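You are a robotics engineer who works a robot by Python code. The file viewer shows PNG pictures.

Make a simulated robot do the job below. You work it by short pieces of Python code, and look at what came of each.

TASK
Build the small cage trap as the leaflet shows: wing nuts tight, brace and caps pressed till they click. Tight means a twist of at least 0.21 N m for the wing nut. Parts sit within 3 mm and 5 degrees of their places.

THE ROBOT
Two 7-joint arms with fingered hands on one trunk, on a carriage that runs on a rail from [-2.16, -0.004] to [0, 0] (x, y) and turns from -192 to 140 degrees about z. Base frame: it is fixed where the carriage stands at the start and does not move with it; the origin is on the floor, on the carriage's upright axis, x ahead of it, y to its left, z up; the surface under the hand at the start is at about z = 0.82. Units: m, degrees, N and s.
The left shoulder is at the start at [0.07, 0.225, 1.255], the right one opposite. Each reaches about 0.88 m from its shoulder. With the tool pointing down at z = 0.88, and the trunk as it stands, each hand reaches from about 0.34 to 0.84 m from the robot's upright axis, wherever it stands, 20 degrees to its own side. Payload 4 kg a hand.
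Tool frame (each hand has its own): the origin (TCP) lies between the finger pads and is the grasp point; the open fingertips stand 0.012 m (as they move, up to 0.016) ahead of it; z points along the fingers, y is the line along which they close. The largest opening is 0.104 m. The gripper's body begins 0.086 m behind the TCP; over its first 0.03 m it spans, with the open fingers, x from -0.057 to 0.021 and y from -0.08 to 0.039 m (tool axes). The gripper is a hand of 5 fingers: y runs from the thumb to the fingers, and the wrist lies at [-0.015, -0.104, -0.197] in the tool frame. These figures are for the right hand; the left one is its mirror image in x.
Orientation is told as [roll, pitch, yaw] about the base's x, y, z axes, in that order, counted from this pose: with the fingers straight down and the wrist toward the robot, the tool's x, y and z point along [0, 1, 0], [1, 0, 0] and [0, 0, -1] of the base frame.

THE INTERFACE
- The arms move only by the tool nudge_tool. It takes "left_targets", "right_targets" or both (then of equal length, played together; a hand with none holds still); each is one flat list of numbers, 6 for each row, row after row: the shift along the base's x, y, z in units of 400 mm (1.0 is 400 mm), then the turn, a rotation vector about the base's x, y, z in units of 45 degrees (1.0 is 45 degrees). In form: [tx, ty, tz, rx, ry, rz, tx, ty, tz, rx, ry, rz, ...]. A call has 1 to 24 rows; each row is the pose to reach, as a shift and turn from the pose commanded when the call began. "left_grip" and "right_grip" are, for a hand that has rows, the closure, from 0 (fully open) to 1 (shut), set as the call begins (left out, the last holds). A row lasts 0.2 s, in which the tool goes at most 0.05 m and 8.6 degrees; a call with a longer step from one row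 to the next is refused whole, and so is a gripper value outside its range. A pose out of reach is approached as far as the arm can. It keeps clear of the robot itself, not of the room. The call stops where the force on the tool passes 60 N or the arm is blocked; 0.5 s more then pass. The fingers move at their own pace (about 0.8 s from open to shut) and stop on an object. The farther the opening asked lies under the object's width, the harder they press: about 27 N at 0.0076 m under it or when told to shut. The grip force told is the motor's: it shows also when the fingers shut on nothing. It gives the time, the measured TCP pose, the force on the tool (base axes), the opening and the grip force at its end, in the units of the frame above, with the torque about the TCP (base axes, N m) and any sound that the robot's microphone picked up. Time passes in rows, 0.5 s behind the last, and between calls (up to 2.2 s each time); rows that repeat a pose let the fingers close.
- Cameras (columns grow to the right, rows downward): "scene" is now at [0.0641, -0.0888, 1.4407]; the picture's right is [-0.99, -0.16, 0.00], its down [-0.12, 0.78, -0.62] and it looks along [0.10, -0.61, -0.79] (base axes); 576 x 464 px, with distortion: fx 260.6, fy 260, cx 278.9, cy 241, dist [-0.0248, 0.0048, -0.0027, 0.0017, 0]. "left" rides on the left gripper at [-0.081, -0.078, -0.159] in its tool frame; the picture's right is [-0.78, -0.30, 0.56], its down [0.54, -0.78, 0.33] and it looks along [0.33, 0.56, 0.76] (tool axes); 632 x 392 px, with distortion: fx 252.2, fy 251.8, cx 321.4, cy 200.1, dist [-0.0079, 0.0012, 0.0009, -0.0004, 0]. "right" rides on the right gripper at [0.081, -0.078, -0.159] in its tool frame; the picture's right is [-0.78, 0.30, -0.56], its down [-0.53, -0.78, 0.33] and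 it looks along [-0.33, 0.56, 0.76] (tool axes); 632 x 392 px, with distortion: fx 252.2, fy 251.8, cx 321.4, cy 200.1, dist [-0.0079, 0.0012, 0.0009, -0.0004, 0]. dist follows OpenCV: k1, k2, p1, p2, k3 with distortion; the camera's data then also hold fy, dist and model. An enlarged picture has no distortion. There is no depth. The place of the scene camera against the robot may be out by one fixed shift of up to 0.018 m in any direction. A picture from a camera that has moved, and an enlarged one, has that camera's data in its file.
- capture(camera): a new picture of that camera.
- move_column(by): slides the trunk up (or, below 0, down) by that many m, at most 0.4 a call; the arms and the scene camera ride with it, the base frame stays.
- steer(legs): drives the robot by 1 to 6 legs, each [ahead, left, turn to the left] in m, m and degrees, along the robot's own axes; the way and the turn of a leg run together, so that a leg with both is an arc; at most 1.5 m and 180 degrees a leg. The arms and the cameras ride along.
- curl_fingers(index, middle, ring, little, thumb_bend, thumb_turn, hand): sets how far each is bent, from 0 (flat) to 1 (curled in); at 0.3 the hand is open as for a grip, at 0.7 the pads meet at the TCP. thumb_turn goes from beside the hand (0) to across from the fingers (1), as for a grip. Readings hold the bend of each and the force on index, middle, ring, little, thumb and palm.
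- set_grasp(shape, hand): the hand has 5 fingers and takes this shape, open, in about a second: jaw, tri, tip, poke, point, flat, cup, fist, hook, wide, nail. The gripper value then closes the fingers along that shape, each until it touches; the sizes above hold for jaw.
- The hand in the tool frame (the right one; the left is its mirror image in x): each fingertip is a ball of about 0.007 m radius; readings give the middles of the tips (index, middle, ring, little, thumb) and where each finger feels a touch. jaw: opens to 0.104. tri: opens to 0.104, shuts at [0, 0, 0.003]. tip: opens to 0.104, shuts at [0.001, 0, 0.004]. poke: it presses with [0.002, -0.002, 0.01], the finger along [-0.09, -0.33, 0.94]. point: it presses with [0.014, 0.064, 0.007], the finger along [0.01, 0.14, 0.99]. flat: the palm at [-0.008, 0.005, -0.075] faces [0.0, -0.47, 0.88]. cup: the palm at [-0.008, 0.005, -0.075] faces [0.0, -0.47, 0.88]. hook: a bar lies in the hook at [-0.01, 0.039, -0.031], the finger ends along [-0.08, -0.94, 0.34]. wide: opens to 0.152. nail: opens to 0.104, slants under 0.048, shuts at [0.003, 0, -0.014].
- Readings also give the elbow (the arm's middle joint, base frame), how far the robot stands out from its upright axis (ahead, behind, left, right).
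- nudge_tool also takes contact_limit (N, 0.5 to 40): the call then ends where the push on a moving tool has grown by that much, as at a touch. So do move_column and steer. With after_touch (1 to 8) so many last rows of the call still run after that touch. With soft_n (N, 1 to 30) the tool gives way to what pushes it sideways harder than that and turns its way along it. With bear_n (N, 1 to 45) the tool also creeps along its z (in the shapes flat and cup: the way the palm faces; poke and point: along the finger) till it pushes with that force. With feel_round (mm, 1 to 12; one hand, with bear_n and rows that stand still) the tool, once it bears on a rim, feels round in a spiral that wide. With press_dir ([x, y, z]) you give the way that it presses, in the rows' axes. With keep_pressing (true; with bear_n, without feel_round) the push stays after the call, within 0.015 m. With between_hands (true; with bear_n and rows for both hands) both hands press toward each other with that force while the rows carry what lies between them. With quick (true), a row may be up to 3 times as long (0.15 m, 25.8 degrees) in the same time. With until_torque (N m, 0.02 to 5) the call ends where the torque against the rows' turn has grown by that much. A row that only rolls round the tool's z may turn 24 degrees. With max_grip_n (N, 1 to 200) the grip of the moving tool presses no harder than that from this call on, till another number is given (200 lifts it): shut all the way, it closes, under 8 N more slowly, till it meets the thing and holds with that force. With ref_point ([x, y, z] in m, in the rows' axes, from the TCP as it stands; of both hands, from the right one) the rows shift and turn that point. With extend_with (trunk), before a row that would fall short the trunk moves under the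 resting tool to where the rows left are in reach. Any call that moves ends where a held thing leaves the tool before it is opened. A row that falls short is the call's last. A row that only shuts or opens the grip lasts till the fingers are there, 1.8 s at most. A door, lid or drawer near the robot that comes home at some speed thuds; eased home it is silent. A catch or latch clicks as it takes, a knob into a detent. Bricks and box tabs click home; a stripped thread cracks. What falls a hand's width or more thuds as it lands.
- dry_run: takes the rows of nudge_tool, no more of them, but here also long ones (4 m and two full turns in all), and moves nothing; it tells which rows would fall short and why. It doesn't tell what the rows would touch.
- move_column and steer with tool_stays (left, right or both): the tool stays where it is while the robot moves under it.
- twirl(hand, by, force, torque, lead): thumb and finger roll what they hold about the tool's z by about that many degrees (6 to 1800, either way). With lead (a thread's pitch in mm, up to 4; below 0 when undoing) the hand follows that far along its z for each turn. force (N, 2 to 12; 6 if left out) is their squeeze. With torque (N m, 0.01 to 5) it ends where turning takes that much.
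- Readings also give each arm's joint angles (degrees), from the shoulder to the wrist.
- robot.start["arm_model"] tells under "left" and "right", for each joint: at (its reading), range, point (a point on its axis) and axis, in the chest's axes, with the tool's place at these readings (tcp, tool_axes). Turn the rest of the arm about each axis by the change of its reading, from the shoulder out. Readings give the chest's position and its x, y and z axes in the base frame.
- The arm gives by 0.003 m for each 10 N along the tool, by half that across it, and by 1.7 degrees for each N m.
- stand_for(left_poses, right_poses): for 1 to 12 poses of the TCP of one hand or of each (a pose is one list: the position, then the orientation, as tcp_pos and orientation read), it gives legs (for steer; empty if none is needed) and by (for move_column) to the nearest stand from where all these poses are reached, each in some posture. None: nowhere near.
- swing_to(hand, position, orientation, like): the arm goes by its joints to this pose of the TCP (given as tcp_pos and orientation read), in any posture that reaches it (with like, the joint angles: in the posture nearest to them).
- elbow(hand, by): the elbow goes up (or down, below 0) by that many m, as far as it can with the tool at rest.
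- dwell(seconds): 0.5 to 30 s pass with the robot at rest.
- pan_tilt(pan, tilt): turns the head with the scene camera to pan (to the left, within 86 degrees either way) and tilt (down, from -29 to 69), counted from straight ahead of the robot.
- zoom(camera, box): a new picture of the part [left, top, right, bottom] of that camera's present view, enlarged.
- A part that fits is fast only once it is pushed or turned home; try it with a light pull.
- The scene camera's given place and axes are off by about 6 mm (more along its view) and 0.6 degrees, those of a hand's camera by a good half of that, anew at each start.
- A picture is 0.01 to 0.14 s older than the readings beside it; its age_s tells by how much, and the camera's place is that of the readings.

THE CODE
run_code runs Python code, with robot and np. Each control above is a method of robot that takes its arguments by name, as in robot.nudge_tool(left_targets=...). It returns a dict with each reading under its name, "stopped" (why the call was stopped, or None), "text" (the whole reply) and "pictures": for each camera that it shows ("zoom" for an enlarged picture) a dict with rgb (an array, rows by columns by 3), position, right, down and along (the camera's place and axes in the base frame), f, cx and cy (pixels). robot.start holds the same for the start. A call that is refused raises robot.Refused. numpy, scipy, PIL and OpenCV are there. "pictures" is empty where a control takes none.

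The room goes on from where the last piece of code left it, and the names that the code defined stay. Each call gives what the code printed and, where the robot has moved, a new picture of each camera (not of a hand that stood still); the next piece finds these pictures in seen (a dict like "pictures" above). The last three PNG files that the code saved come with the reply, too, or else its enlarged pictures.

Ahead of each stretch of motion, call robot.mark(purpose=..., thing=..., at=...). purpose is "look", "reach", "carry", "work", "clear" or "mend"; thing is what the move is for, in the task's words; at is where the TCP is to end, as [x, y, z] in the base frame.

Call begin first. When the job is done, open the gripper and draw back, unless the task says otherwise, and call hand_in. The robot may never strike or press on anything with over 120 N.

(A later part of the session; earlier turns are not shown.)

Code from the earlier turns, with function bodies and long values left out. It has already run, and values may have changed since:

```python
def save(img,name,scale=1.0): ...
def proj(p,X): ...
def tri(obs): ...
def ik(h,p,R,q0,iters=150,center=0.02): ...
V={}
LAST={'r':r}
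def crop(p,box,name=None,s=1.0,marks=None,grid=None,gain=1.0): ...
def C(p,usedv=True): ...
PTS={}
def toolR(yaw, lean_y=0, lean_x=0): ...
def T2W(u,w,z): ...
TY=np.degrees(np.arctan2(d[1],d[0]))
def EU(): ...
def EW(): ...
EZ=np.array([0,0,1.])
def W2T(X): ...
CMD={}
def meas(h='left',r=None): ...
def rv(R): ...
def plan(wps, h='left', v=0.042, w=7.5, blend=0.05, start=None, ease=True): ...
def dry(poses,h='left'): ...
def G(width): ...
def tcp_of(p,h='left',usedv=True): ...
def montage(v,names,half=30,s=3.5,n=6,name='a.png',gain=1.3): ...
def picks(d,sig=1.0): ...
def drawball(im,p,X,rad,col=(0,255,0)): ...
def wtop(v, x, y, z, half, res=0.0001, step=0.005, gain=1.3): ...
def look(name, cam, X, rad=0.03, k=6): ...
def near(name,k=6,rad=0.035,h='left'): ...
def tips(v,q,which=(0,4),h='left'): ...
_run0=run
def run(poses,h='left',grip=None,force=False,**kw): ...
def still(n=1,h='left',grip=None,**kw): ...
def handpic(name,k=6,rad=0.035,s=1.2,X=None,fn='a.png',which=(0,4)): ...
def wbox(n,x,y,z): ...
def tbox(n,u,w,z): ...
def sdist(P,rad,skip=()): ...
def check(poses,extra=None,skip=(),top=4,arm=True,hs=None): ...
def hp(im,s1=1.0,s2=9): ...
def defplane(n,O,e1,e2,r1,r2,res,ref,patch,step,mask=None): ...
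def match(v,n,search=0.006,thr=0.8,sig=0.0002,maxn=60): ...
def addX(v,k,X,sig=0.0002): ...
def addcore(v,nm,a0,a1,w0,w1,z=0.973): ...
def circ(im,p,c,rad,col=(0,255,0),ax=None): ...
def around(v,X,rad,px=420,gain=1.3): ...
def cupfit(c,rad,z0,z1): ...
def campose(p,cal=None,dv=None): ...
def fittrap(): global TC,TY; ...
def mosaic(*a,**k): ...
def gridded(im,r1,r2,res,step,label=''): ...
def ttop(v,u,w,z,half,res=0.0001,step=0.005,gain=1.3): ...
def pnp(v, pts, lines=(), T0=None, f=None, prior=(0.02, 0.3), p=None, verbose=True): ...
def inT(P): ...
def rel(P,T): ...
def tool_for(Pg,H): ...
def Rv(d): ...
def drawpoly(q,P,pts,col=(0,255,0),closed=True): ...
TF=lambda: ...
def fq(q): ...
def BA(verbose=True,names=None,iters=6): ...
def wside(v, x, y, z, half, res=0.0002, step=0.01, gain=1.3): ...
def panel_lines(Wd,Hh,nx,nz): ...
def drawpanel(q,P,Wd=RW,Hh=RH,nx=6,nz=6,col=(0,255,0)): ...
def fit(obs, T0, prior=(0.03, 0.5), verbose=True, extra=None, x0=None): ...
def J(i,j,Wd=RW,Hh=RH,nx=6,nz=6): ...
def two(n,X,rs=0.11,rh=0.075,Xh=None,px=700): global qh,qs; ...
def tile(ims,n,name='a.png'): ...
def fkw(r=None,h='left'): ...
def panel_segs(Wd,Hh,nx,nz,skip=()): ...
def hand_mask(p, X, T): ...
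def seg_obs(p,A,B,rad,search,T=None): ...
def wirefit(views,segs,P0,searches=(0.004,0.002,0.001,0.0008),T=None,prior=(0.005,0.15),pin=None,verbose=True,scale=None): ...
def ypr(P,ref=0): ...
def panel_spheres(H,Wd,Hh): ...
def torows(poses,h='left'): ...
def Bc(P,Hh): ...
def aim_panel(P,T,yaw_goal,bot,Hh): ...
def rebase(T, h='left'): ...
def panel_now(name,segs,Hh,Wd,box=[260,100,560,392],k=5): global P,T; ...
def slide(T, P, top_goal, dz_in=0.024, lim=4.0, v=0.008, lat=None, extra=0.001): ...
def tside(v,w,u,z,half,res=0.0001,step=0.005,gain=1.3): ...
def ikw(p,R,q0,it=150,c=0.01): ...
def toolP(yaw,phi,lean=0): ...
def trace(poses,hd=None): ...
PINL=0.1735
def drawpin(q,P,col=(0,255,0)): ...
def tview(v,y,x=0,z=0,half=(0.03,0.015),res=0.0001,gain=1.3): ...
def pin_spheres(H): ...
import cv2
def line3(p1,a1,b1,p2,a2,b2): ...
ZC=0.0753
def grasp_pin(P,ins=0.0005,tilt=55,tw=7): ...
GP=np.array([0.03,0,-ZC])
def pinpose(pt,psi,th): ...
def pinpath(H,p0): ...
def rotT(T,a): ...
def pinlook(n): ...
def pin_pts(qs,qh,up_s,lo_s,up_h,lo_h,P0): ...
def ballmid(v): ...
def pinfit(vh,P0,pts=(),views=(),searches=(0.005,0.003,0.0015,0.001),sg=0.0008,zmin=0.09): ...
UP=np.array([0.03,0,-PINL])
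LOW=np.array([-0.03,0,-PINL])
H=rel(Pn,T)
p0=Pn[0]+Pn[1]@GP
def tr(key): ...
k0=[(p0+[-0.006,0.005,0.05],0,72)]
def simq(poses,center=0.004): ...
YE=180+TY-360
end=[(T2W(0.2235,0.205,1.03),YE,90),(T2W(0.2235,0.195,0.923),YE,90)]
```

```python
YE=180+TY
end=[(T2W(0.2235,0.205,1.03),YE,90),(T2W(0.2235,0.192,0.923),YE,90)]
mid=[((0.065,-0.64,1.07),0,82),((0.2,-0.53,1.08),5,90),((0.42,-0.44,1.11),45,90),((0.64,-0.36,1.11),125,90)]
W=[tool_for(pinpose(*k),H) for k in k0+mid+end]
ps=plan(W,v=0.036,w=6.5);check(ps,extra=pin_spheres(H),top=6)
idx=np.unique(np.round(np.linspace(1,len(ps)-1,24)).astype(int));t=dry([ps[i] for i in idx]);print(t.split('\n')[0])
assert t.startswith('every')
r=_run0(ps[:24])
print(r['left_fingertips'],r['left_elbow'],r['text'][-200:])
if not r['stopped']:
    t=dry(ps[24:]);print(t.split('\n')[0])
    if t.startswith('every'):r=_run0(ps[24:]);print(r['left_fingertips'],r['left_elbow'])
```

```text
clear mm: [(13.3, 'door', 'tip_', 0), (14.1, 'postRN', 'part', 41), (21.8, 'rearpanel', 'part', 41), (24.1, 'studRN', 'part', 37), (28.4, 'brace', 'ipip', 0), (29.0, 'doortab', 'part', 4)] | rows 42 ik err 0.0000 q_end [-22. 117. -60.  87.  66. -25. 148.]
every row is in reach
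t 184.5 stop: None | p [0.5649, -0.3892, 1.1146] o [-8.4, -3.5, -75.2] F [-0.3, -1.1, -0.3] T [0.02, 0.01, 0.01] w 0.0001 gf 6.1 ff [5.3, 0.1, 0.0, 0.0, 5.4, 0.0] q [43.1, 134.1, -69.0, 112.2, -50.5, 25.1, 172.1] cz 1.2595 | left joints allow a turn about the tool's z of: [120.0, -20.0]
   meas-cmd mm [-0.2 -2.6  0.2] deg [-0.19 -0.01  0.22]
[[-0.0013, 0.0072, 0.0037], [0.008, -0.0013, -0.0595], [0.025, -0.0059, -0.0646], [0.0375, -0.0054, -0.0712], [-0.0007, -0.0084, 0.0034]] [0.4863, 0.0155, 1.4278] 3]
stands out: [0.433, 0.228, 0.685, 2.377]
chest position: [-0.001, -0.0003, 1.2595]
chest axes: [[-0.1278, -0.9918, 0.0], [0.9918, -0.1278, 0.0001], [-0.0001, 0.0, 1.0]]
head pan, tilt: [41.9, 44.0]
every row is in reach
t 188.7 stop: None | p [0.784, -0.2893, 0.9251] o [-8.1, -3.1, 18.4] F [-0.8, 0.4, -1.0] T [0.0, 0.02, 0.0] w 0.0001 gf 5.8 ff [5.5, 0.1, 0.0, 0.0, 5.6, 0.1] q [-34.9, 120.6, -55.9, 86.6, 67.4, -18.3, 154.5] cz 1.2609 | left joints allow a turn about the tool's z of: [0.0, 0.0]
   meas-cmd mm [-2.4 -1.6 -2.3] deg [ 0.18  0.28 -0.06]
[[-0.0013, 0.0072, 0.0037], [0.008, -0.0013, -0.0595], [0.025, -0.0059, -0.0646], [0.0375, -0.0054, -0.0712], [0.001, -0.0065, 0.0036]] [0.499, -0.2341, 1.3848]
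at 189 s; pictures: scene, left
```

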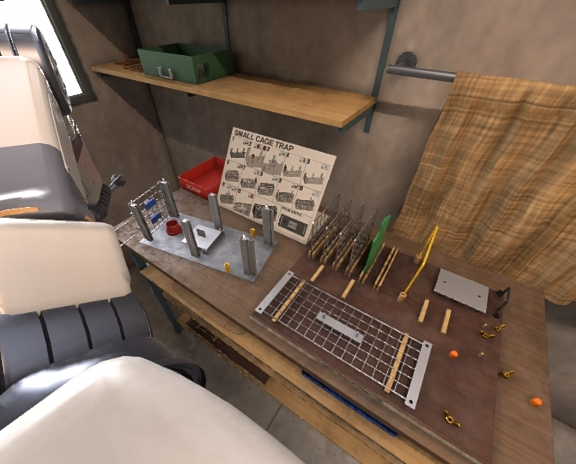

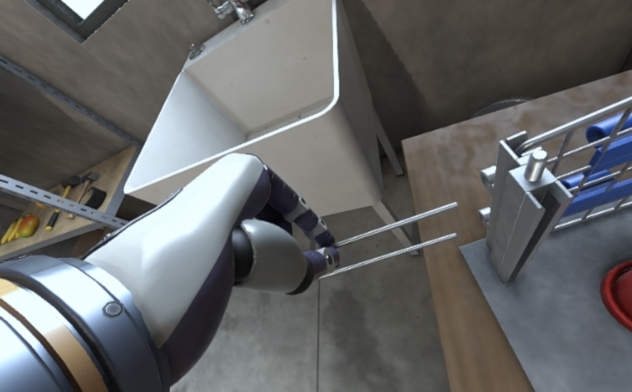

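```python
X=T2W(0.2235,0.10,0.90)
look('S55','scene',[T2W(0.2235,0.2,0.92),T2W(0.2235,-0.07,0.89)],0.05,6);look('L55','left',[T2W(0.2235,0.2,0.92),T2W(0.2,0.06,0.92),T2W(0.2235,0.0,0.89)],0.045,6)
T=tcp_of('L55');Pe=(T[0]+T[1]@H[0],T[1]@H[1]);print(T[0],fkw()[0])
qs=around('S55',X,0.075,800,1.4);qh=around('L55',T2W(0.2235,0.09,0.90),0.055,800,1.4)
def draweyes(q):
    for z in(0.863,0.923):
        circ(q['rgb'],q,T2W(0.2235,0.073,z),0.0033,(255,0,0),(EU(),EZ))
import copy
a=dict(qs,rgb=qs['rgb'].copy());b=dict(qh,rgb=qh['rgb'].copy())
for q in(a,b):drawpin(q,Pe);draweyes(q)
tile([a['rgb'],b['rgb']],2,'a.png')
```

```text
[ 0.7863 -0.2894  0.9258] [ 0.7866 -0.2885  0.926 ]
at 189 s; pictures: a.png
```

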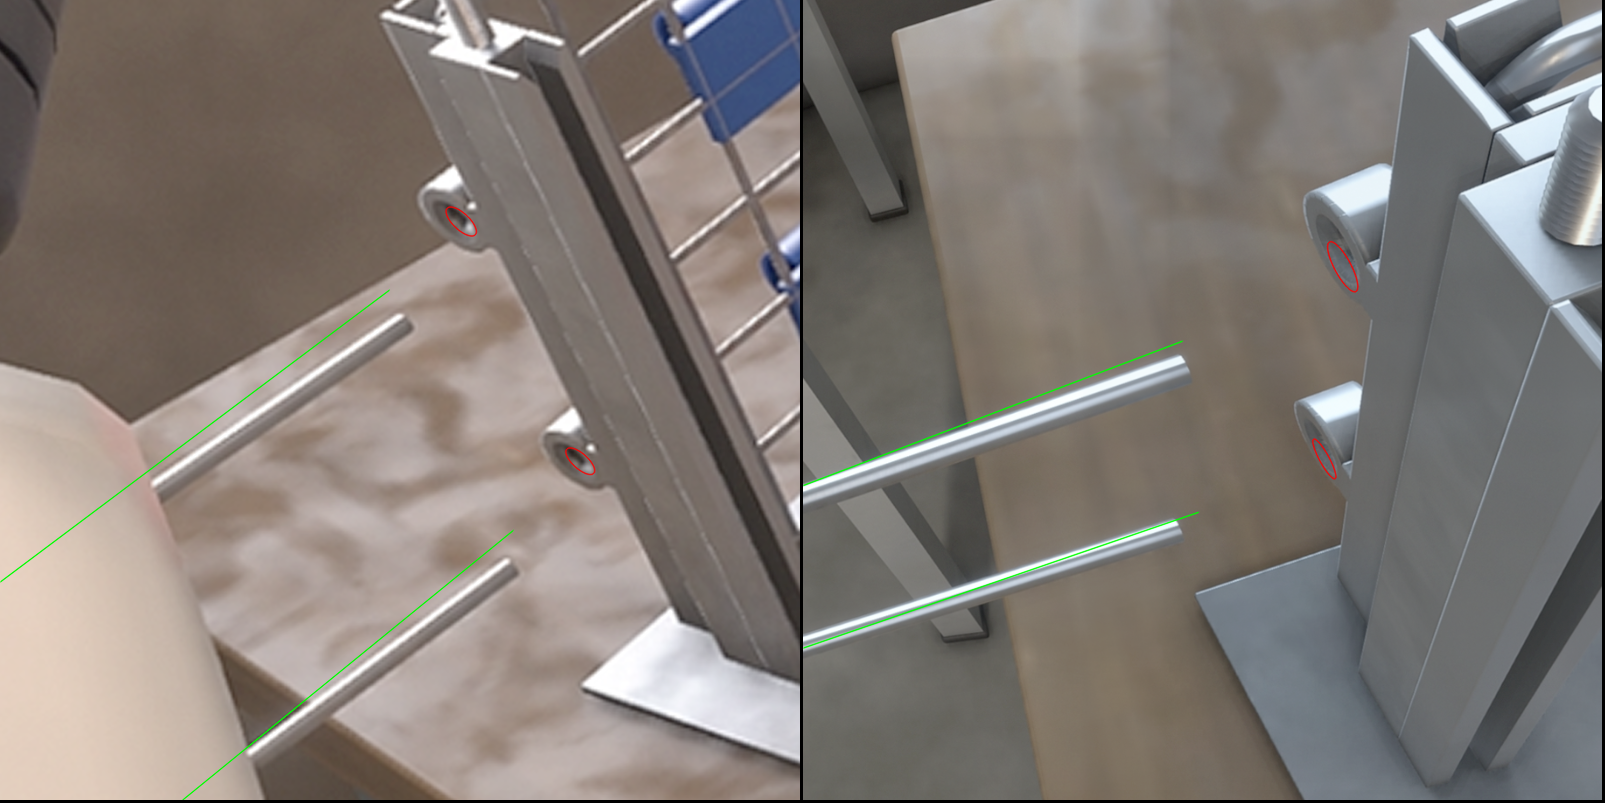

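```python
Q={};ims=[]
for v,q0,pp in(('S55',qs,[(457,218),(577,456),(407,322),(513,567)]),('L55',qh,[(1338-803,247),(1322-803,444),(1185-803,368),(1178-803,528)])):
    for k,px in enumerate(pp):
        h=60 if v=='S55' else 85
        q=crop(q0,[px[0]-h,px[1]-h,px[0]+h,px[1]+h],None,200/h);Q[v,k]=q;im=q['rgb'].copy()
        if k<2:
            for rr in(0.0033,0.0052,0.007):circ(im,q,T2W(0.2235,0.073,(0.923,0.863)[k]),rr,(255,0,0),(EU(),EZ))
        cv2.drawMarker(im,(200,200),(0,255,0),cv2.MARKER_CROSS,14,1);ims.append(im)
tile(ims,4,'a.png')
```

```text
at 189 s; pictures: a.png
```

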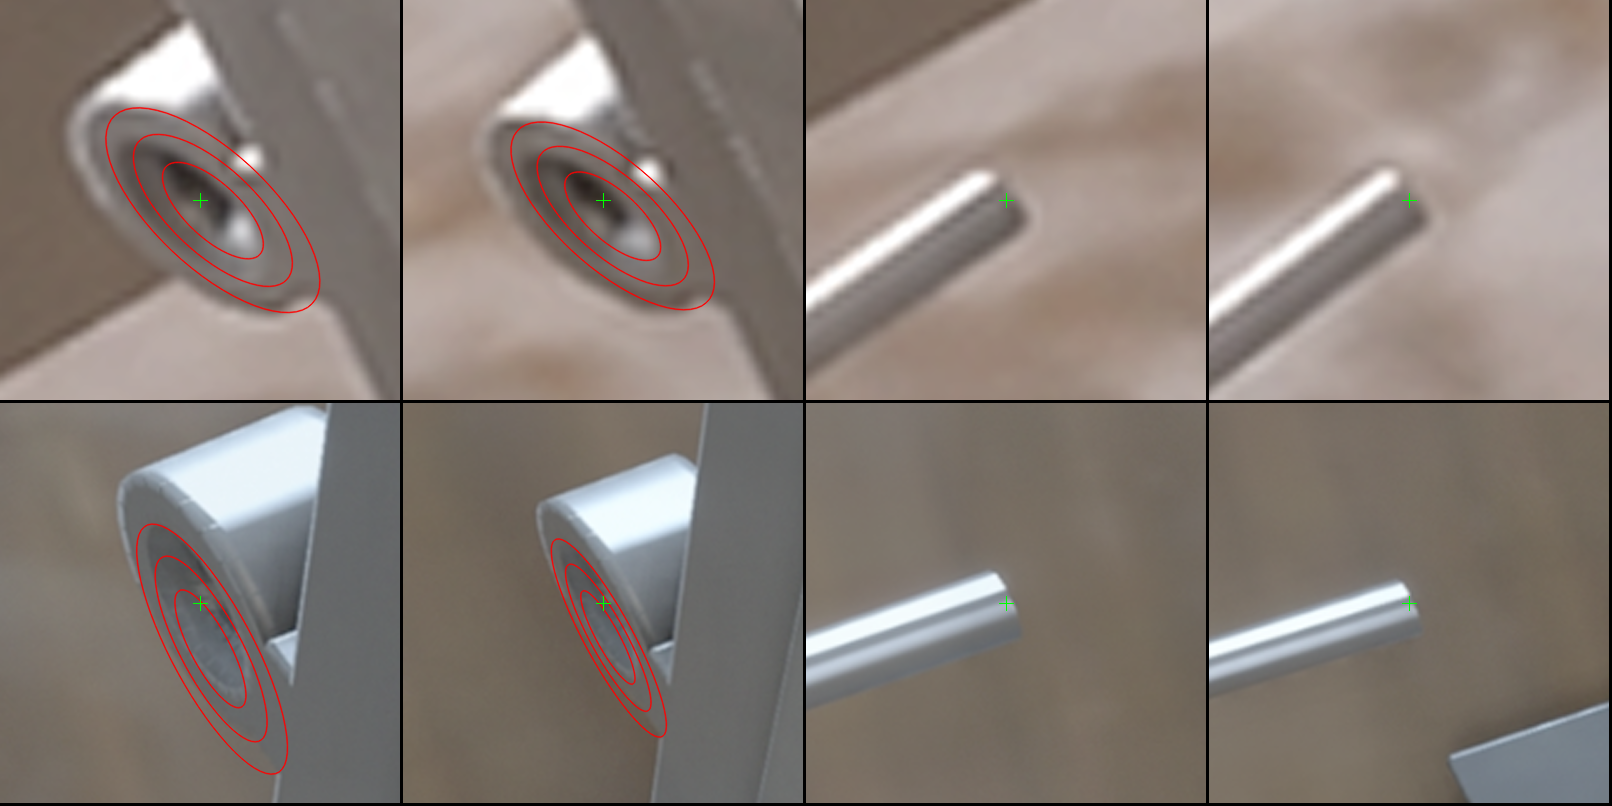

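```python
for k,a,b in((0,(190,207),(197,207)),(1,(190,212),(196,207)),(2,(202,200),(200,203)),(3,(202,200),(202,205))):
    X,e=tri([(Q['S55',k],*a),(Q['L55',k],*b)]);print(k,np.round(np.array(W2T(X))*1000,1),e)
pts=[(Q['S55',2],UP,(202,200)),(Q['S55',3],LOW,(202,200)),(Q['L55',2],UP,(200,203)),(Q['L55',3],LOW,(202,205))]
Pn=pinfit('L55',Pe,pts,views=('S55',))
def pinrep(P):
    for n,m in(('pinch',GP),('up',UP),('low',LOW)):print(n,np.round(np.array(W2T(P[0]+P[1]@m))*1000,1),end=' ')
    Rg=pinpose([0,0,0],YE,90)[1];e=np.degrees(rv(P[1]@Rg.T));print('err about u,w,z',np.round([e@EU(),e@EW(),e[2]],2))
pinrep(Pn);pinrep(Pe)
try:
    match('L55','pl');match('S55','pl')
except Exception as e:print(e)
```

```text
0 [226.5  72.2 921.8] [0.0001, 0.0001]
1 [225.8  72.4 862.1] [0.0001, 0.0001]
2 [222.6  92.1 913.3] [0.0001, 0.0001]
3 [223.5  95.3 853.4] [0.0001, 0.0001]
n 18 inl 15 pinch off mm [ 2.2 -0.5 -0.6] pts mm [ 0.2  0.2  0.2 -0.2  0.1 -0.3  0.4  0.1  0.2 -0.3 -0.1 -0.1] sd deg [0.31 0.21 0.28]
pinch [223.6 189.7 920.1] up [222.5  91.8 913.5] low [223.4  95.7 853.7] err about u,w,z [ 3.81 -0.88 -0.68]
pinch [223.1 190.3 921.3] up [222.9  92.1 921. ] low [222.7  92.3 861. ] err about u,w,z [ 0.19  0.13 -0.11]
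L55 pl no match
S55 pl 3 shift mm [0.44 0.8 ] sd [0.16 0.19]
at 189 s; pictures: none, as the robot has not moved
```

```python
look('S55w','scene',[T2W(0.22,0.08,0.9),T2W(-0.22,-0.08,0.9),T2W(-0.22,0.1,0.82),T2W(0.22,-0.08,0.99)],0.04,5)
match('S55w','pl');match('S55w','lf')
look('L55w','left',[T2W(0.2,0.07,0.99),T2W(0.24,0.1,0.82),T2W(0.12,0.05,0.823)],0.04,5)
match('L55w','pl',thr=0.7)
ims=[]
for v in('S55w','L55w'):
    for k in('sRN','pRN','sRF','sFN','pFN'):
        X=PTS[k];uv=proj(C(v),X)[0];sh=V[v]['rgb'].shape
        if 0<uv[0]<sh[1] and 0<uv[1]<sh[0]:
            q=around(v,X,0.012,300,1.4);cv2.drawMarker(q['rgb'],tuple(int(x) for x in np.round(proj(q,X)[0])),(255,0,0),cv2.MARKER_CROSS,14,1);cv2.putText(q['rgb'],v+k,(5,15),0,0.5,(0,255,0));ims.append(q['rgb'])
tile(ims,5,'a.png');print({k:np.round(np.array(W2T(PTS[k]))*1000,1) for k in('sRN','pRN','sRF','sFN','pFN')})
```

```text
S55w pl 50 shift mm [0.48 0.66] sd [0.18 0.2 ]
S55w lf 60 shift mm [0.83 0.42] sd [0.66 0.41]
L55w pl no match
{'sRN': array([195.2,  72.4, 987.3]), 'pRN': array([223.8,  93.8, 819.7]), 'sRF': array([194.7, -71.2, 987.1]), 'sFN': array([-195.6,   72.3,  987.3]), 'pFN': array([-222.4,   93.7,  821.9])}
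at 189 s; pictures: a.png
```

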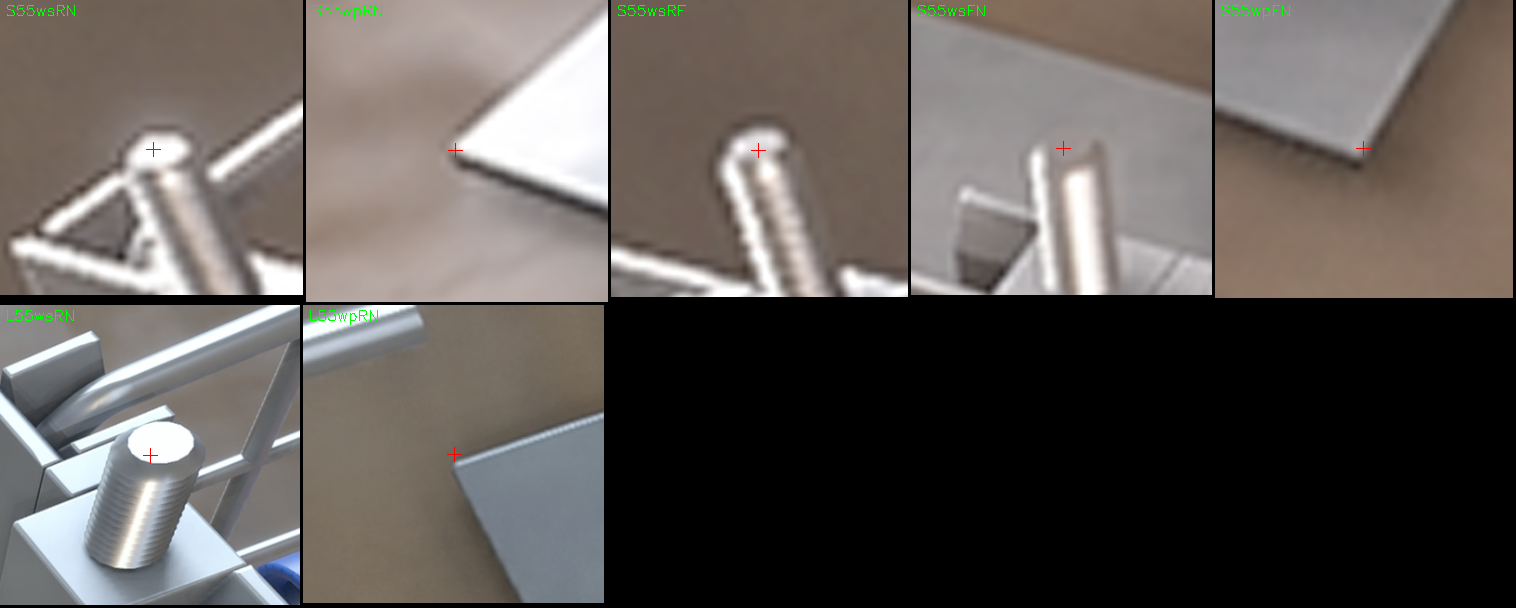

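```python
H=rel(Pn,tcp_of('L55'));CMD['left']=(tcp_of('L55')[0],CMD['left'][1]);H=rel(Pn,CMD['left'])
UE,ZE=0.2261,0.922
def pin_at(wtip,du=0,dz=0):return pinpose(T2W(UE+du,wtip+PINL-ZC,ZE+dz),YE,90)
Ta=tool_for(pin_at(0.0775),H);Tb=tool_for(pin_at(0.0),H)
print(dry([Ta,Tb]).split('\n')[0])
ps=plan([(Ta[0],Ta[1],0.008)],w=2)
r=run(ps)
def pinmeas(n):
    global qs,qh
    look('S'+n,'scene',[T2W(0.2235,0.16,0.92),T2W(0.2235,-0.07,0.89)],0.05,6);look('L'+n,'left',[CMD['left'][0],T2W(0.2,0.06,0.92),T2W(0.2235,0.0,0.89)],0.045,6)
    T=tcp_of('L'+n);Pe=(T[0]+T[1]@H[0],T[1]@H[1]);print(T[0],fkw()[0])
    qs=around('S'+n,T2W(0.2235,0.07,0.893),0.05,800,1.4);qh=around('L'+n,T2W(0.2235,0.08,0.90),0.035,800,1.4)
    a=dict(qs,rgb=qs['rgb'].copy());b=dict(qh,rgb=qh['rgb'].copy())
    for q in(a,b):drawpin(q,Pe)
    tile([a['rgb'],b['rgb']],2,'a.png');return Pe
Pe=pinmeas('56');pinrep(Pe)
```

```text
every row is in reach
t 189.8 stop: None | p [0.7915, -0.3021, 0.9292] o [-12.1, -1.9, 19.0] F [1.2, 0.1, -0.2] T [-0.01, -0.06, 0.01] w 0.0001 gf 6.2 ff [5.9, 0.0, 0.0, 0.0, 5.9, 0.0] q [-28.1, 118.4, -57.6, 85.6, 65.2, -19.5, 154.8] cz 1.2592 | left joints allow a turn about the tool's z of: [60.0, 0.0]
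   meas-cmd mm [-0.1  0.1  1.5] deg [-0.09  0.05 -0.32]
[ 0.7926 -0.3016  0.9302] [ 0.7916 -0.3013  0.9281]
pinch [227.1 176.1 924.5] up [226.8  77.9 924.7] low [226.8  77.8 864.7] err about u,w,z [-0.11 -0.04 -0.2 ]
at 190 s; pictures: scene, left, a.png
```

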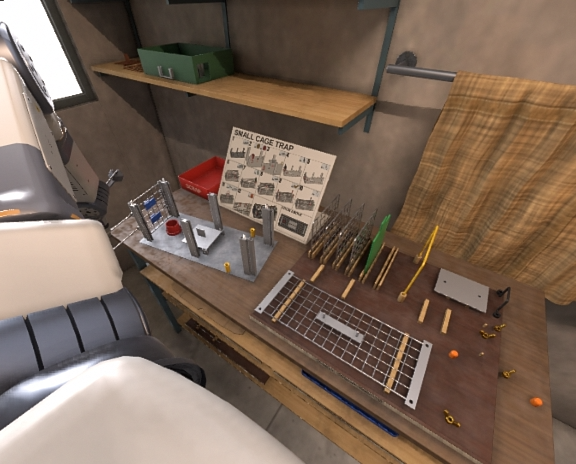

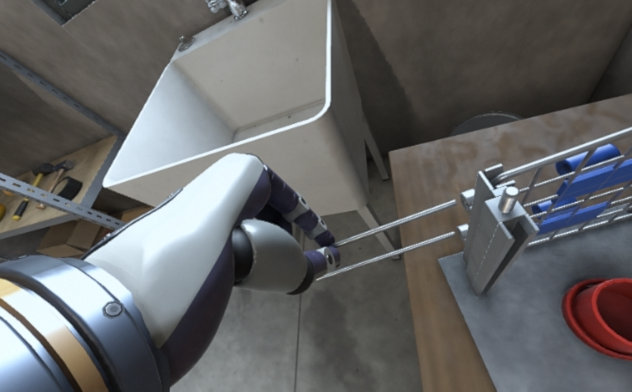

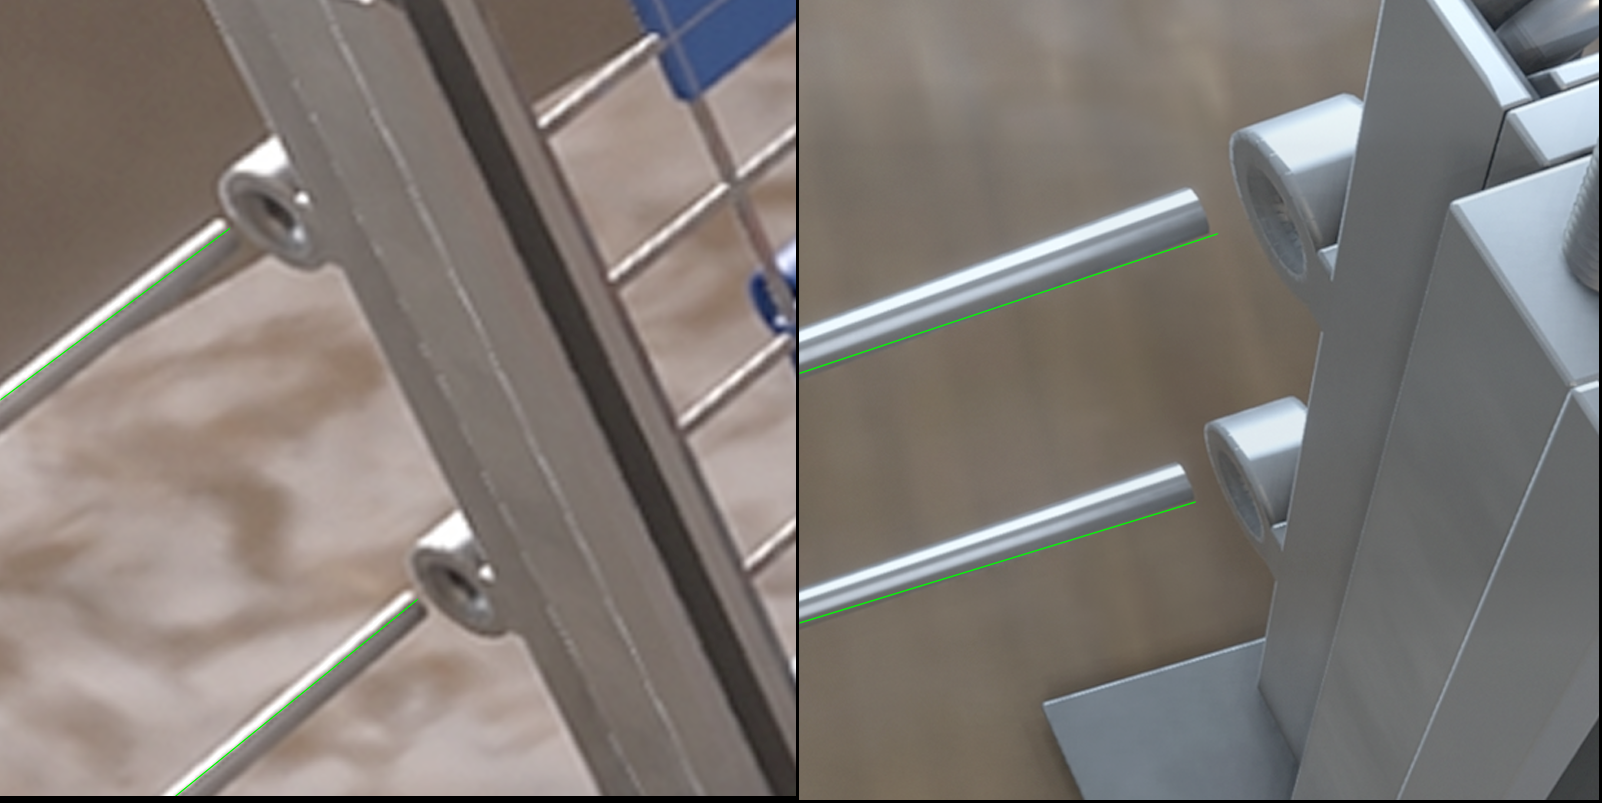

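```python
o=qs['rgb'].shape[1]+3
R_={}
for k,a,b in(('eU',(273,212),(1279,220)),('eL',(457,582),(1242,489)),('tU',(227,231),(1200,213)),('tL',(415,602),(1188,483))):
    X,e=tri([(qs,*a),(qh,b[0]-o,b[1])]);R_[k]=np.array(W2T(X));print(k,np.round(R_[k]*1000,1),e)
Pn=pinfit('L56',Pe,[(qs,UP,(227,231)),(qs,LOW,(415,602)),(qh,UP,(1200-o,213)),(qh,LOW,(1188-o,483))],views=('S56',));pinrep(Pn)
print(LAST['r']['left_fingertips'])
```

```text
eU [226.6  72.6 923.2] [0.0005, 0.0005]
eL [226.9  72.5 863. ] [0.0005, 0.0005]
tU [229.5  77.3 922.8] [0.0006, 0.0006]
tL [229.5  76.9 862.5] [0.0003, 0.0003]
n 20 inl 4 pinch off mm [ 2.2 -0.8 -0.3] pts mm [ 0.1  0.7 -0.2 -0.3  0.4 -0.6  0.9  0.1  0.4 -0.4 -0.5 -0.1] sd deg [0.32 0.39 0.39]
pinch [227.1 175.1 925. ] up [229.4  76.9 923.5] low [228.8  77.8 863.5] err about u,w,z [0.86 0.56 1.36]
[[-0.0013, 0.0072, 0.0037], [0.008, -0.0013, -0.0595], [0.025, -0.0059, -0.0646], [0.0375, -0.0054, -0.0712], [-0.0006, -0.0073, 0.0029]]
at 190 s; pictures: none, as the robot has not moved
```

```python
CMD['left']=(tcp_of('L56')[0],CMD['left'][1]);H=rel(Pn,CMD['left'])
UE,ZE=0.2266,0.9232
robot.mark(purpose='work',thing='U pin',at=[float(x) for x in T2W(0.226,0.098,0.927)])
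ps=[tool_for(pin_at(w),H) for w in(0.077,0.0765,0.075,0.072,0.069,0.066,0.064)]
r=run(ps)
Pe=pinmeas('57');pinrep(Pe);print(r['left_fingertips'])
```

```text
t 191.5 stop: None | p [0.7921, -0.3129, 0.9262] o [-12.8, -2.1, 18.0] F [-0.3, 0.6, -1.7] T [0.01, -0.01, -0.02] w 0.0001 gf 5.8 ff [5.8, 0.0, 0.1, 0.0, 5.8, 0.0] q [-19.3, 115.1, -58.5, 84.5, 64.2, -24.5, 148.9] cz 1.259 | left joints allow a turn about the tool's z of: [60.0, -70.0]
   meas-cmd mm [-2.6  1.4 -2.2] deg [0.05 0.36 0.01]
[ 0.7931 -0.3141  0.928 ] [ 0.7934 -0.3134  0.927 ]
pinch [225.  162.7 922.8] up [225.2  64.5 922.6] low [225.   64.7 862.6] err about u,w,z [0.13 0.22 0.11]
[[-0.0013, 0.0072, 0.0037], [0.008, -0.0013, -0.0595], [0.025, -0.0059, -0.0646], [0.0375, -0.0054, -0.0712], [-0.0006, -0.0073, 0.0029]]
at 192 s; pictures: scene, left, a.png
```

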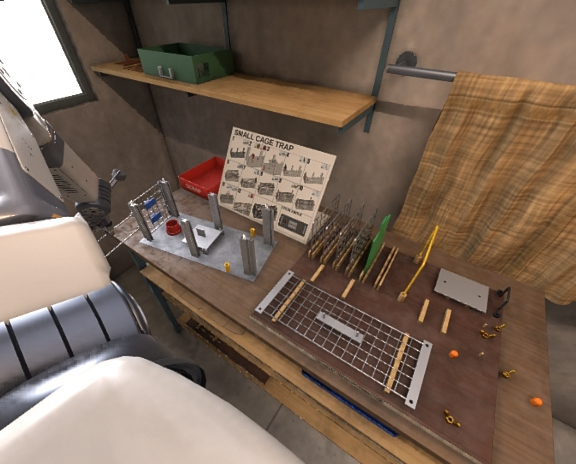

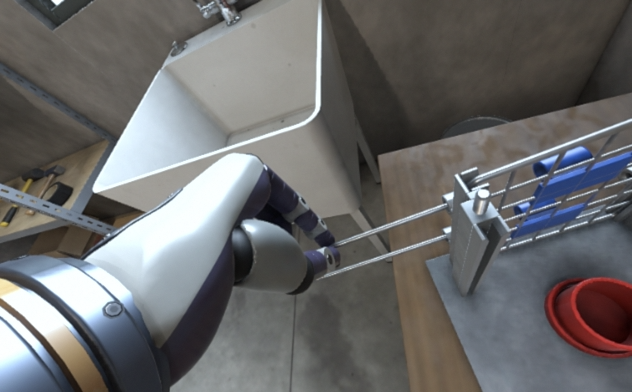

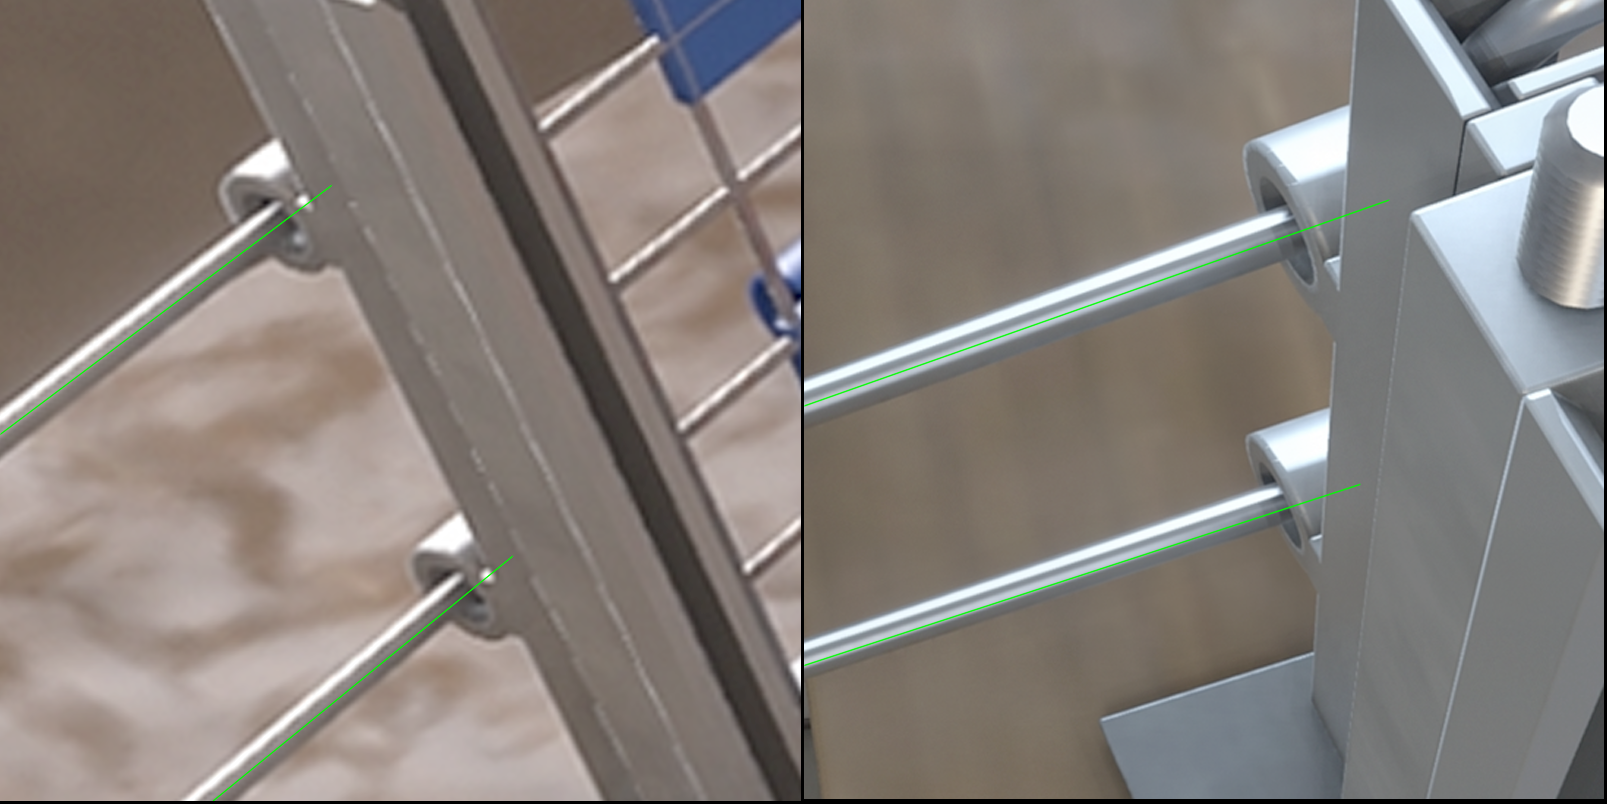

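```python
CMD['left']=((tcp_of('L57')[0]*2+fkw()[0]+meas()[0])/4,CMD['left'][1])
UE,ZE=0.2262,0.9228
ps=[tool_for(pin_at(w),H) for w in(0.060,0.052,0.043,0.034,0.026,0.021,0.018)]
check(ps+[tool_for(pin_at(-0.004),H)],top=4)
r=run(ps);print(r['left_fingertips'])
def sleevelook(n,w=0.015):
    global qs,qh
    look('S'+n,'scene',[T2W(0.2235,0.16,0.92),T2W(0.2235,-0.09,0.89)],0.05,6);look('L'+n,'left',[CMD['left'][0],T2W(0.2,0.06,0.92),T2W(0.2235,-0.03,0.89),T2W(0.2235,-0.07,0.92)],0.04,6)
    T=tcp_of('L'+n);Pe=(T[0]+T[1]@H[0],T[1]@H[1]);print(T[0],fkw()[0])
    qs=around('S'+n,T2W(0.2235,w,0.893),0.05,800,1.4);qh=around('L'+n,T2W(0.2235,w,0.905),0.035,800,1.4)
    tile([qs['rgb'],qh['rgb']],2,'a.png');return Pe
Pe=sleevelook('58');pinrep(Pe)
```

```text
clear mm: [(7.8, 'postRN', 'tmcp', 7), (11.3, 'studRN', 'tmcp', 7), (15.6, 'rearpanel', 'ttip', 7), (96.6, 'table', 'ttip', 7)] | rows 8 ik err 0.0000 q_end [-11. 105. -46.  72.  70. -40. 127.]
t 193.2 stop: None | p [0.8043, -0.3583, 0.9286] o [-12.7, -2.1, 18.0] F [0.5, 0.3, -1.5] T [0.01, 0.0, 0.02] w 0.0001 gf 6.4 ff [5.8, 0.0, 0.1, 0.1, 6.0, 0.1] q [-22.6, 111.2, -47.4, 76.5, 74.3, -30.4, 134.6] cz 1.259 | left joints allow a turn about the tool's z of: [50.0, -60.0]
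   meas-cmd mm [0.5 1.1 0.6] deg [0.14 0.39 0.01]
[[-0.0013, 0.0072, 0.0037], [0.008, -0.0013, -0.0595], [0.025, -0.0059, -0.0646], [0.0375, -0.0054, -0.0712], [-0.0006, -0.0073, 0.0029]]
[ 0.805  -0.358   0.9289] [ 0.804  -0.3583  0.9272]
pinch [227.6 117.3 923.7] up [227.7  19.1 923.3] low [227.4  19.4 863.3] err about u,w,z [0.25 0.26 0.07]
at 193 s; pictures: scene, left, a.png
```

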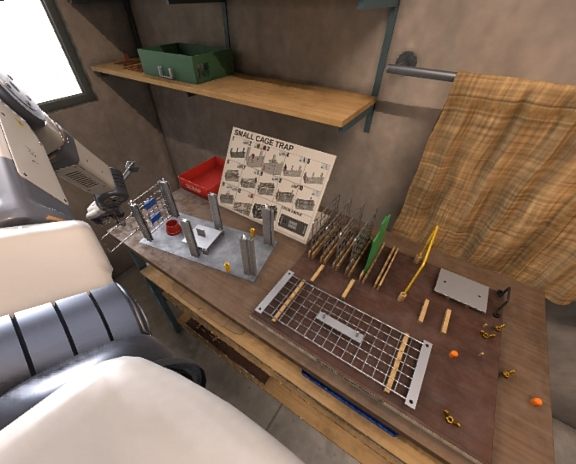

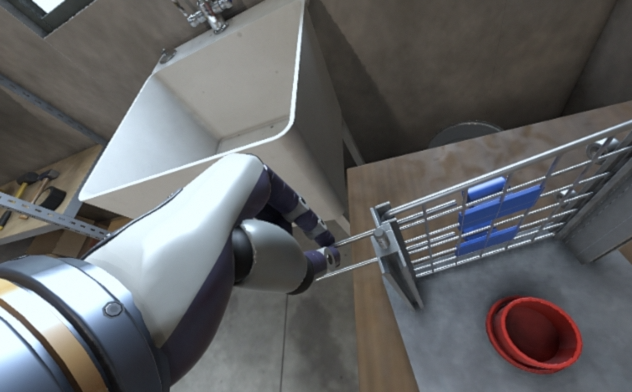

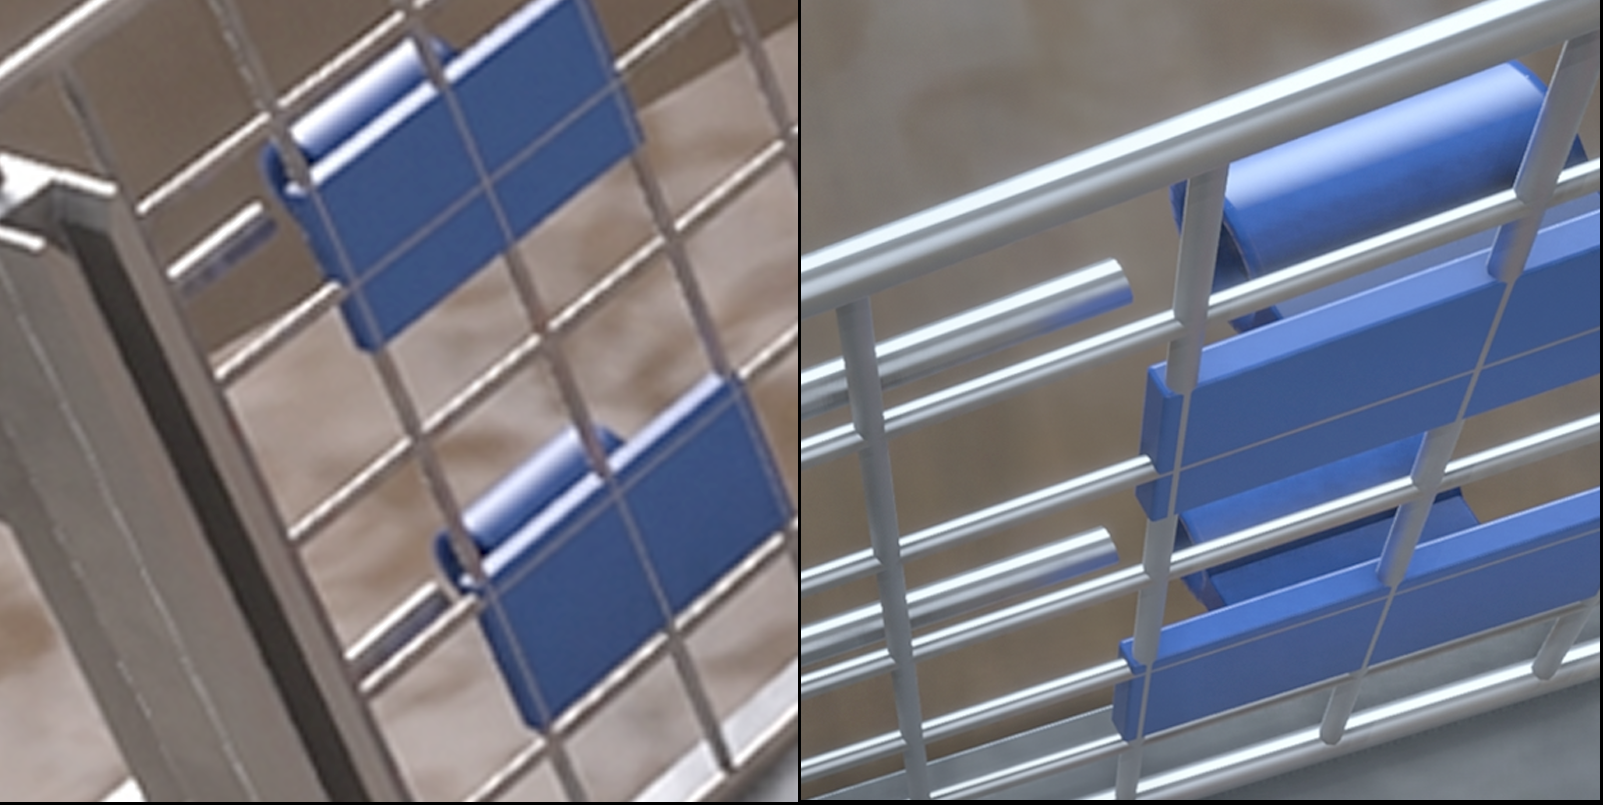

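```python
ps=[tool_for(pin_at(w,du=-0.0003),H) for w in(0.015,0.012,0.009,0.005,0.001,-0.003,-0.005)]
r=run(ps);print(r['left_fingertips'])
Pe=sleevelook('59',0.0);pinrep(Pe)
Ph=pinfit('L59',Pe,[],zmin=0.09)
q=around('S59',T2W(0.2235,0.10,0.9),0.09,700,1.4);drawpin(q,Pe);save(q['rgb'],'b.png')
```

```text
t 195.0 stop: None | p [0.8077, -0.3818, 0.928] o [-12.8, -2.2, 18.0] F [-0.3, 0.1, -1.0] T [0.01, -0.01, -0.02] w 0.0001 gf 5.6 ff [5.9, 0.1, 0.0, 0.0, 5.9, 0.0] q [-25.3, 108.6, -39.9, 72.0, 76.7, -34.2, 128.7] cz 1.2592 | left joints allow a turn about the tool's z of: [50.0, -40.0]
   meas-cmd mm [-0.5  0.1  0. ] deg [0.08 0.26 0.01]
[[-0.0013, 0.0072, 0.0037], [0.008, -0.0013, -0.0595], [0.025, -0.0059, -0.0646], [0.0375, -0.0054, -0.0712], [-0.0006, -0.0073, 0.0029]]
[ 0.8081 -0.3813  0.9293] [ 0.8083 -0.3811  0.927 ]
pinch [225.9  93.9 924.1] up [226.   -4.3 923.8] low [225.7  -4.2 863.8] err about u,w,z [0.17 0.23 0.06]
n 10 inl 8 pinch off mm [0.2 0.4 0. ] pts mm [] sd deg [5.35 1.81 2.19]
at 195 s; pictures: scene, left, a.png, b.png
```

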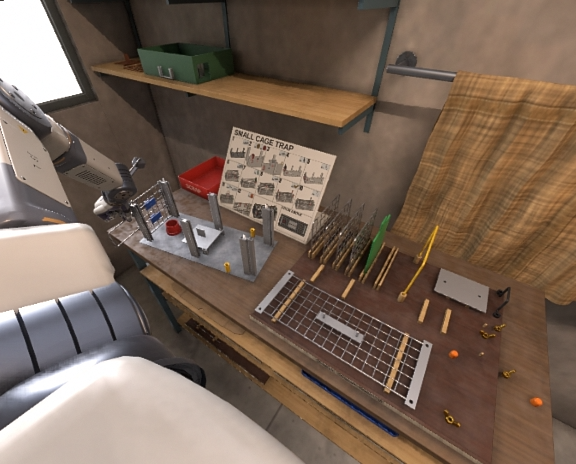

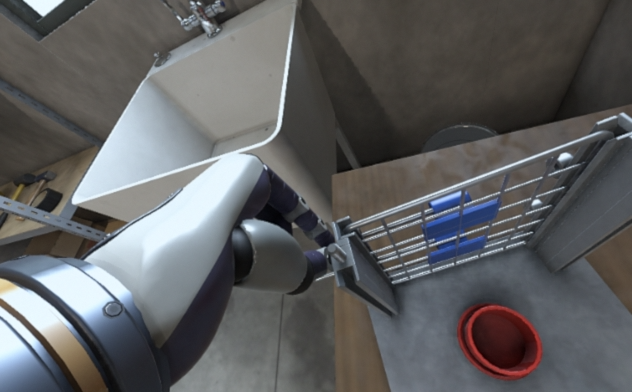

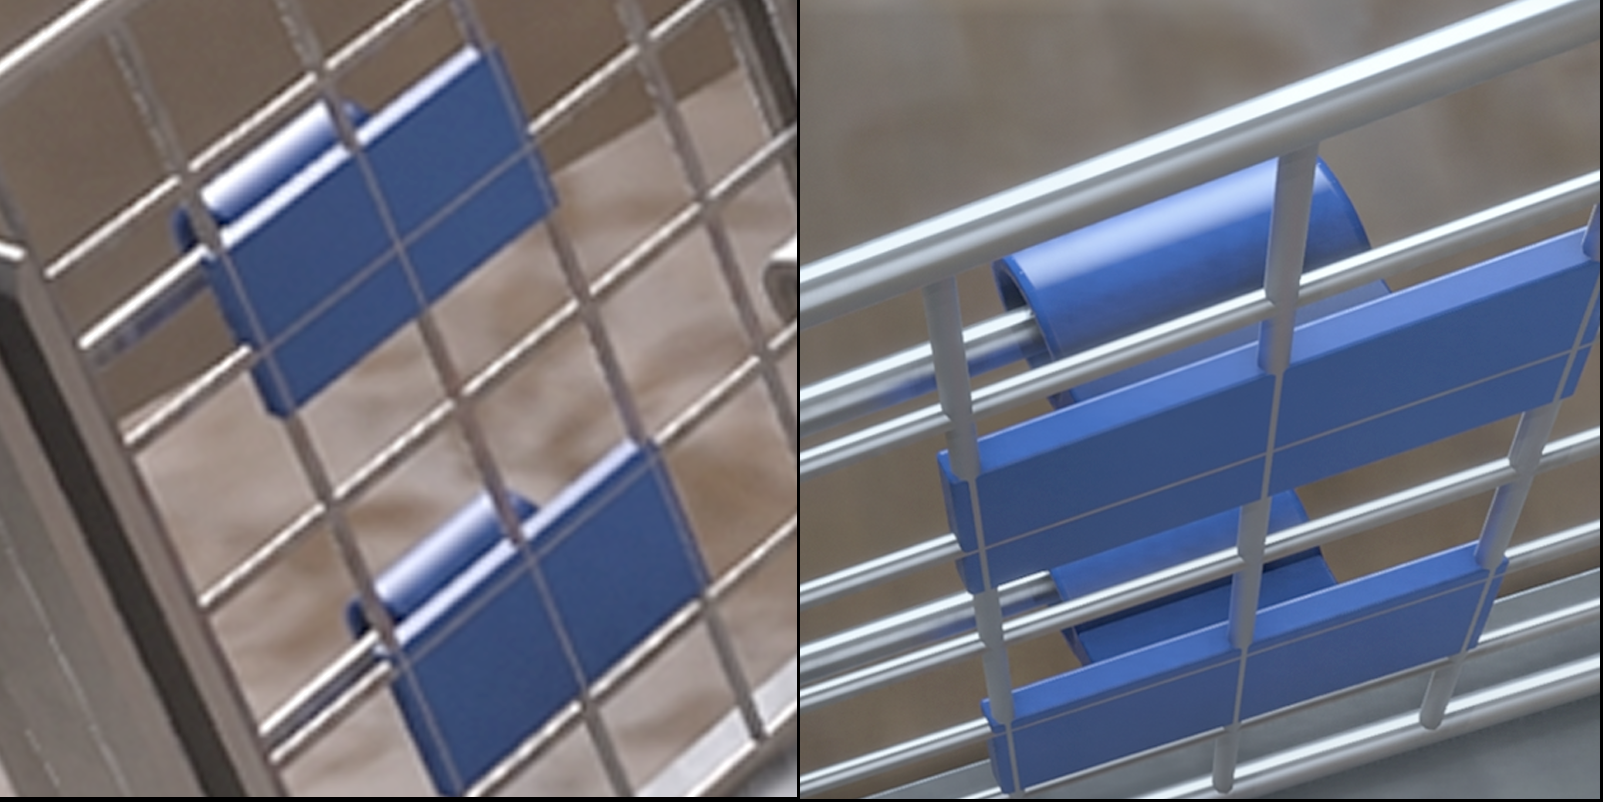

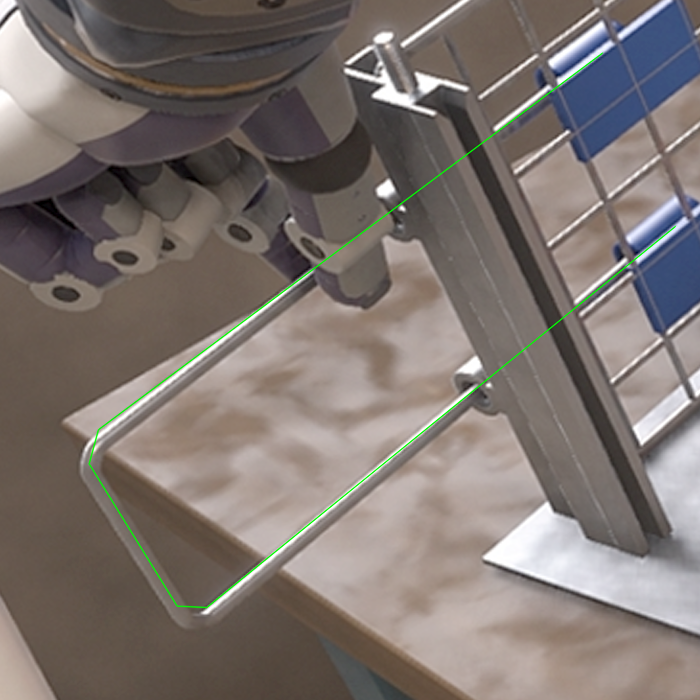

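```python
Rpush=toolR(TY,-33)
def ballT(u,w,z,R):return T2W(u,w,z)-R@np.array([-0.0016,0,0.003]),R
T0_=CMD['left']
robot.mark(purpose='reach',thing='U pin',at=[float(x) for x in ballT(0.2257,0.184,0.89,Rpush)[0]])
ps=[T0_,T0_]+plan([(T0_[0]+0.07*EW()+[0,0,0.003],toolR(TY+2,-20)),ballT(0.2257,0.195,0.915,Rpush),ballT(0.2257,0.192,0.891,Rpush)],blend=0.02,v=0.035)
check(ps+[ballT(0.2257,0.086,0.893,Rpush)],top=5)
print(dry([ps[-1],ballT(0.2257,0.086,0.893,Rpush)]).split('\n')[0])
r=run(ps,grip=G(0.018))
r=run([ps[-1],ballT(0.2257,0.188,0.89,Rpush)],grip=1)
two('60',T2W(0.2257,0.14,0.893),0.09,0.06);tips('L60',qh);tile([qs['rgb'],qh['rgb']],2,'a.png');print(r['left_fingertips'],np.array(W2T(ballmid('L60')))*1000)
```

```text
clear mm: [(1.6, 'postRN', 'ttip', 8), (9.3, 'rearpanel', 'ttip', 8), (10.4, 'studRN', 'tmcp', 1), (63.5, 'table', 'itip', 8), (129.0, 'postMN', 'wrist', 1)] | rows 9 ik err 0.0000 q_end [  68.  101. -116.   75.   30.  -27.  154.]
every row is in reach
t 198.2 stop: None | p [0.7899, -0.2831, 0.8933] o [-33.1, 0.3, 12.1] F [0.4, -0.6, -0.8] T [0.04, 0.04, 0.01] w 0.0168 gf 0.0 ff [0.0, 0.0, 0.1, 0.0, 0.0, 0.0] q [67.7, 114.1, -122.6, 87.9, 10.2, -25.8, 171.1] cz 1.2623 | left joints allow a turn about the tool's z of: [50.0, -120.0]
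   meas-cmd mm [1.6 0.4 0.7] deg [-0.16  0.27  0.22]
t 199.5 stop: None | p [0.788, -0.286, 0.8923] o [-33.1, 0.3, 12.1] F [0.7, 0.0, -0.6] T [0.0, 0.01, -0.01] w 0.0 gf 6.0 ff [0.0, 0.0, 0.0, 0.1, 0.1, 0.1] q [68.7, 114.2, -122.8, 87.9, 11.5, -26.2, 169.3] cz 1.2611 | left joints allow a turn about the tool's z of: [120.0, -120.0]
   meas-cmd mm [-1.2  1.4  0.7] deg [-0.16  0.27  0.22]
[[-0.0027, 0.002, 0.0032], [0.009, -0.004, -0.0503], [0.0254, -0.0063, -0.0579], [0.0358, -0.0088, -0.0651], [-0.0005, -0.0088, 0.0036]] [221.3862 187.7633 891.3172]
at 200 s; pictures: scene, left, a.png
```

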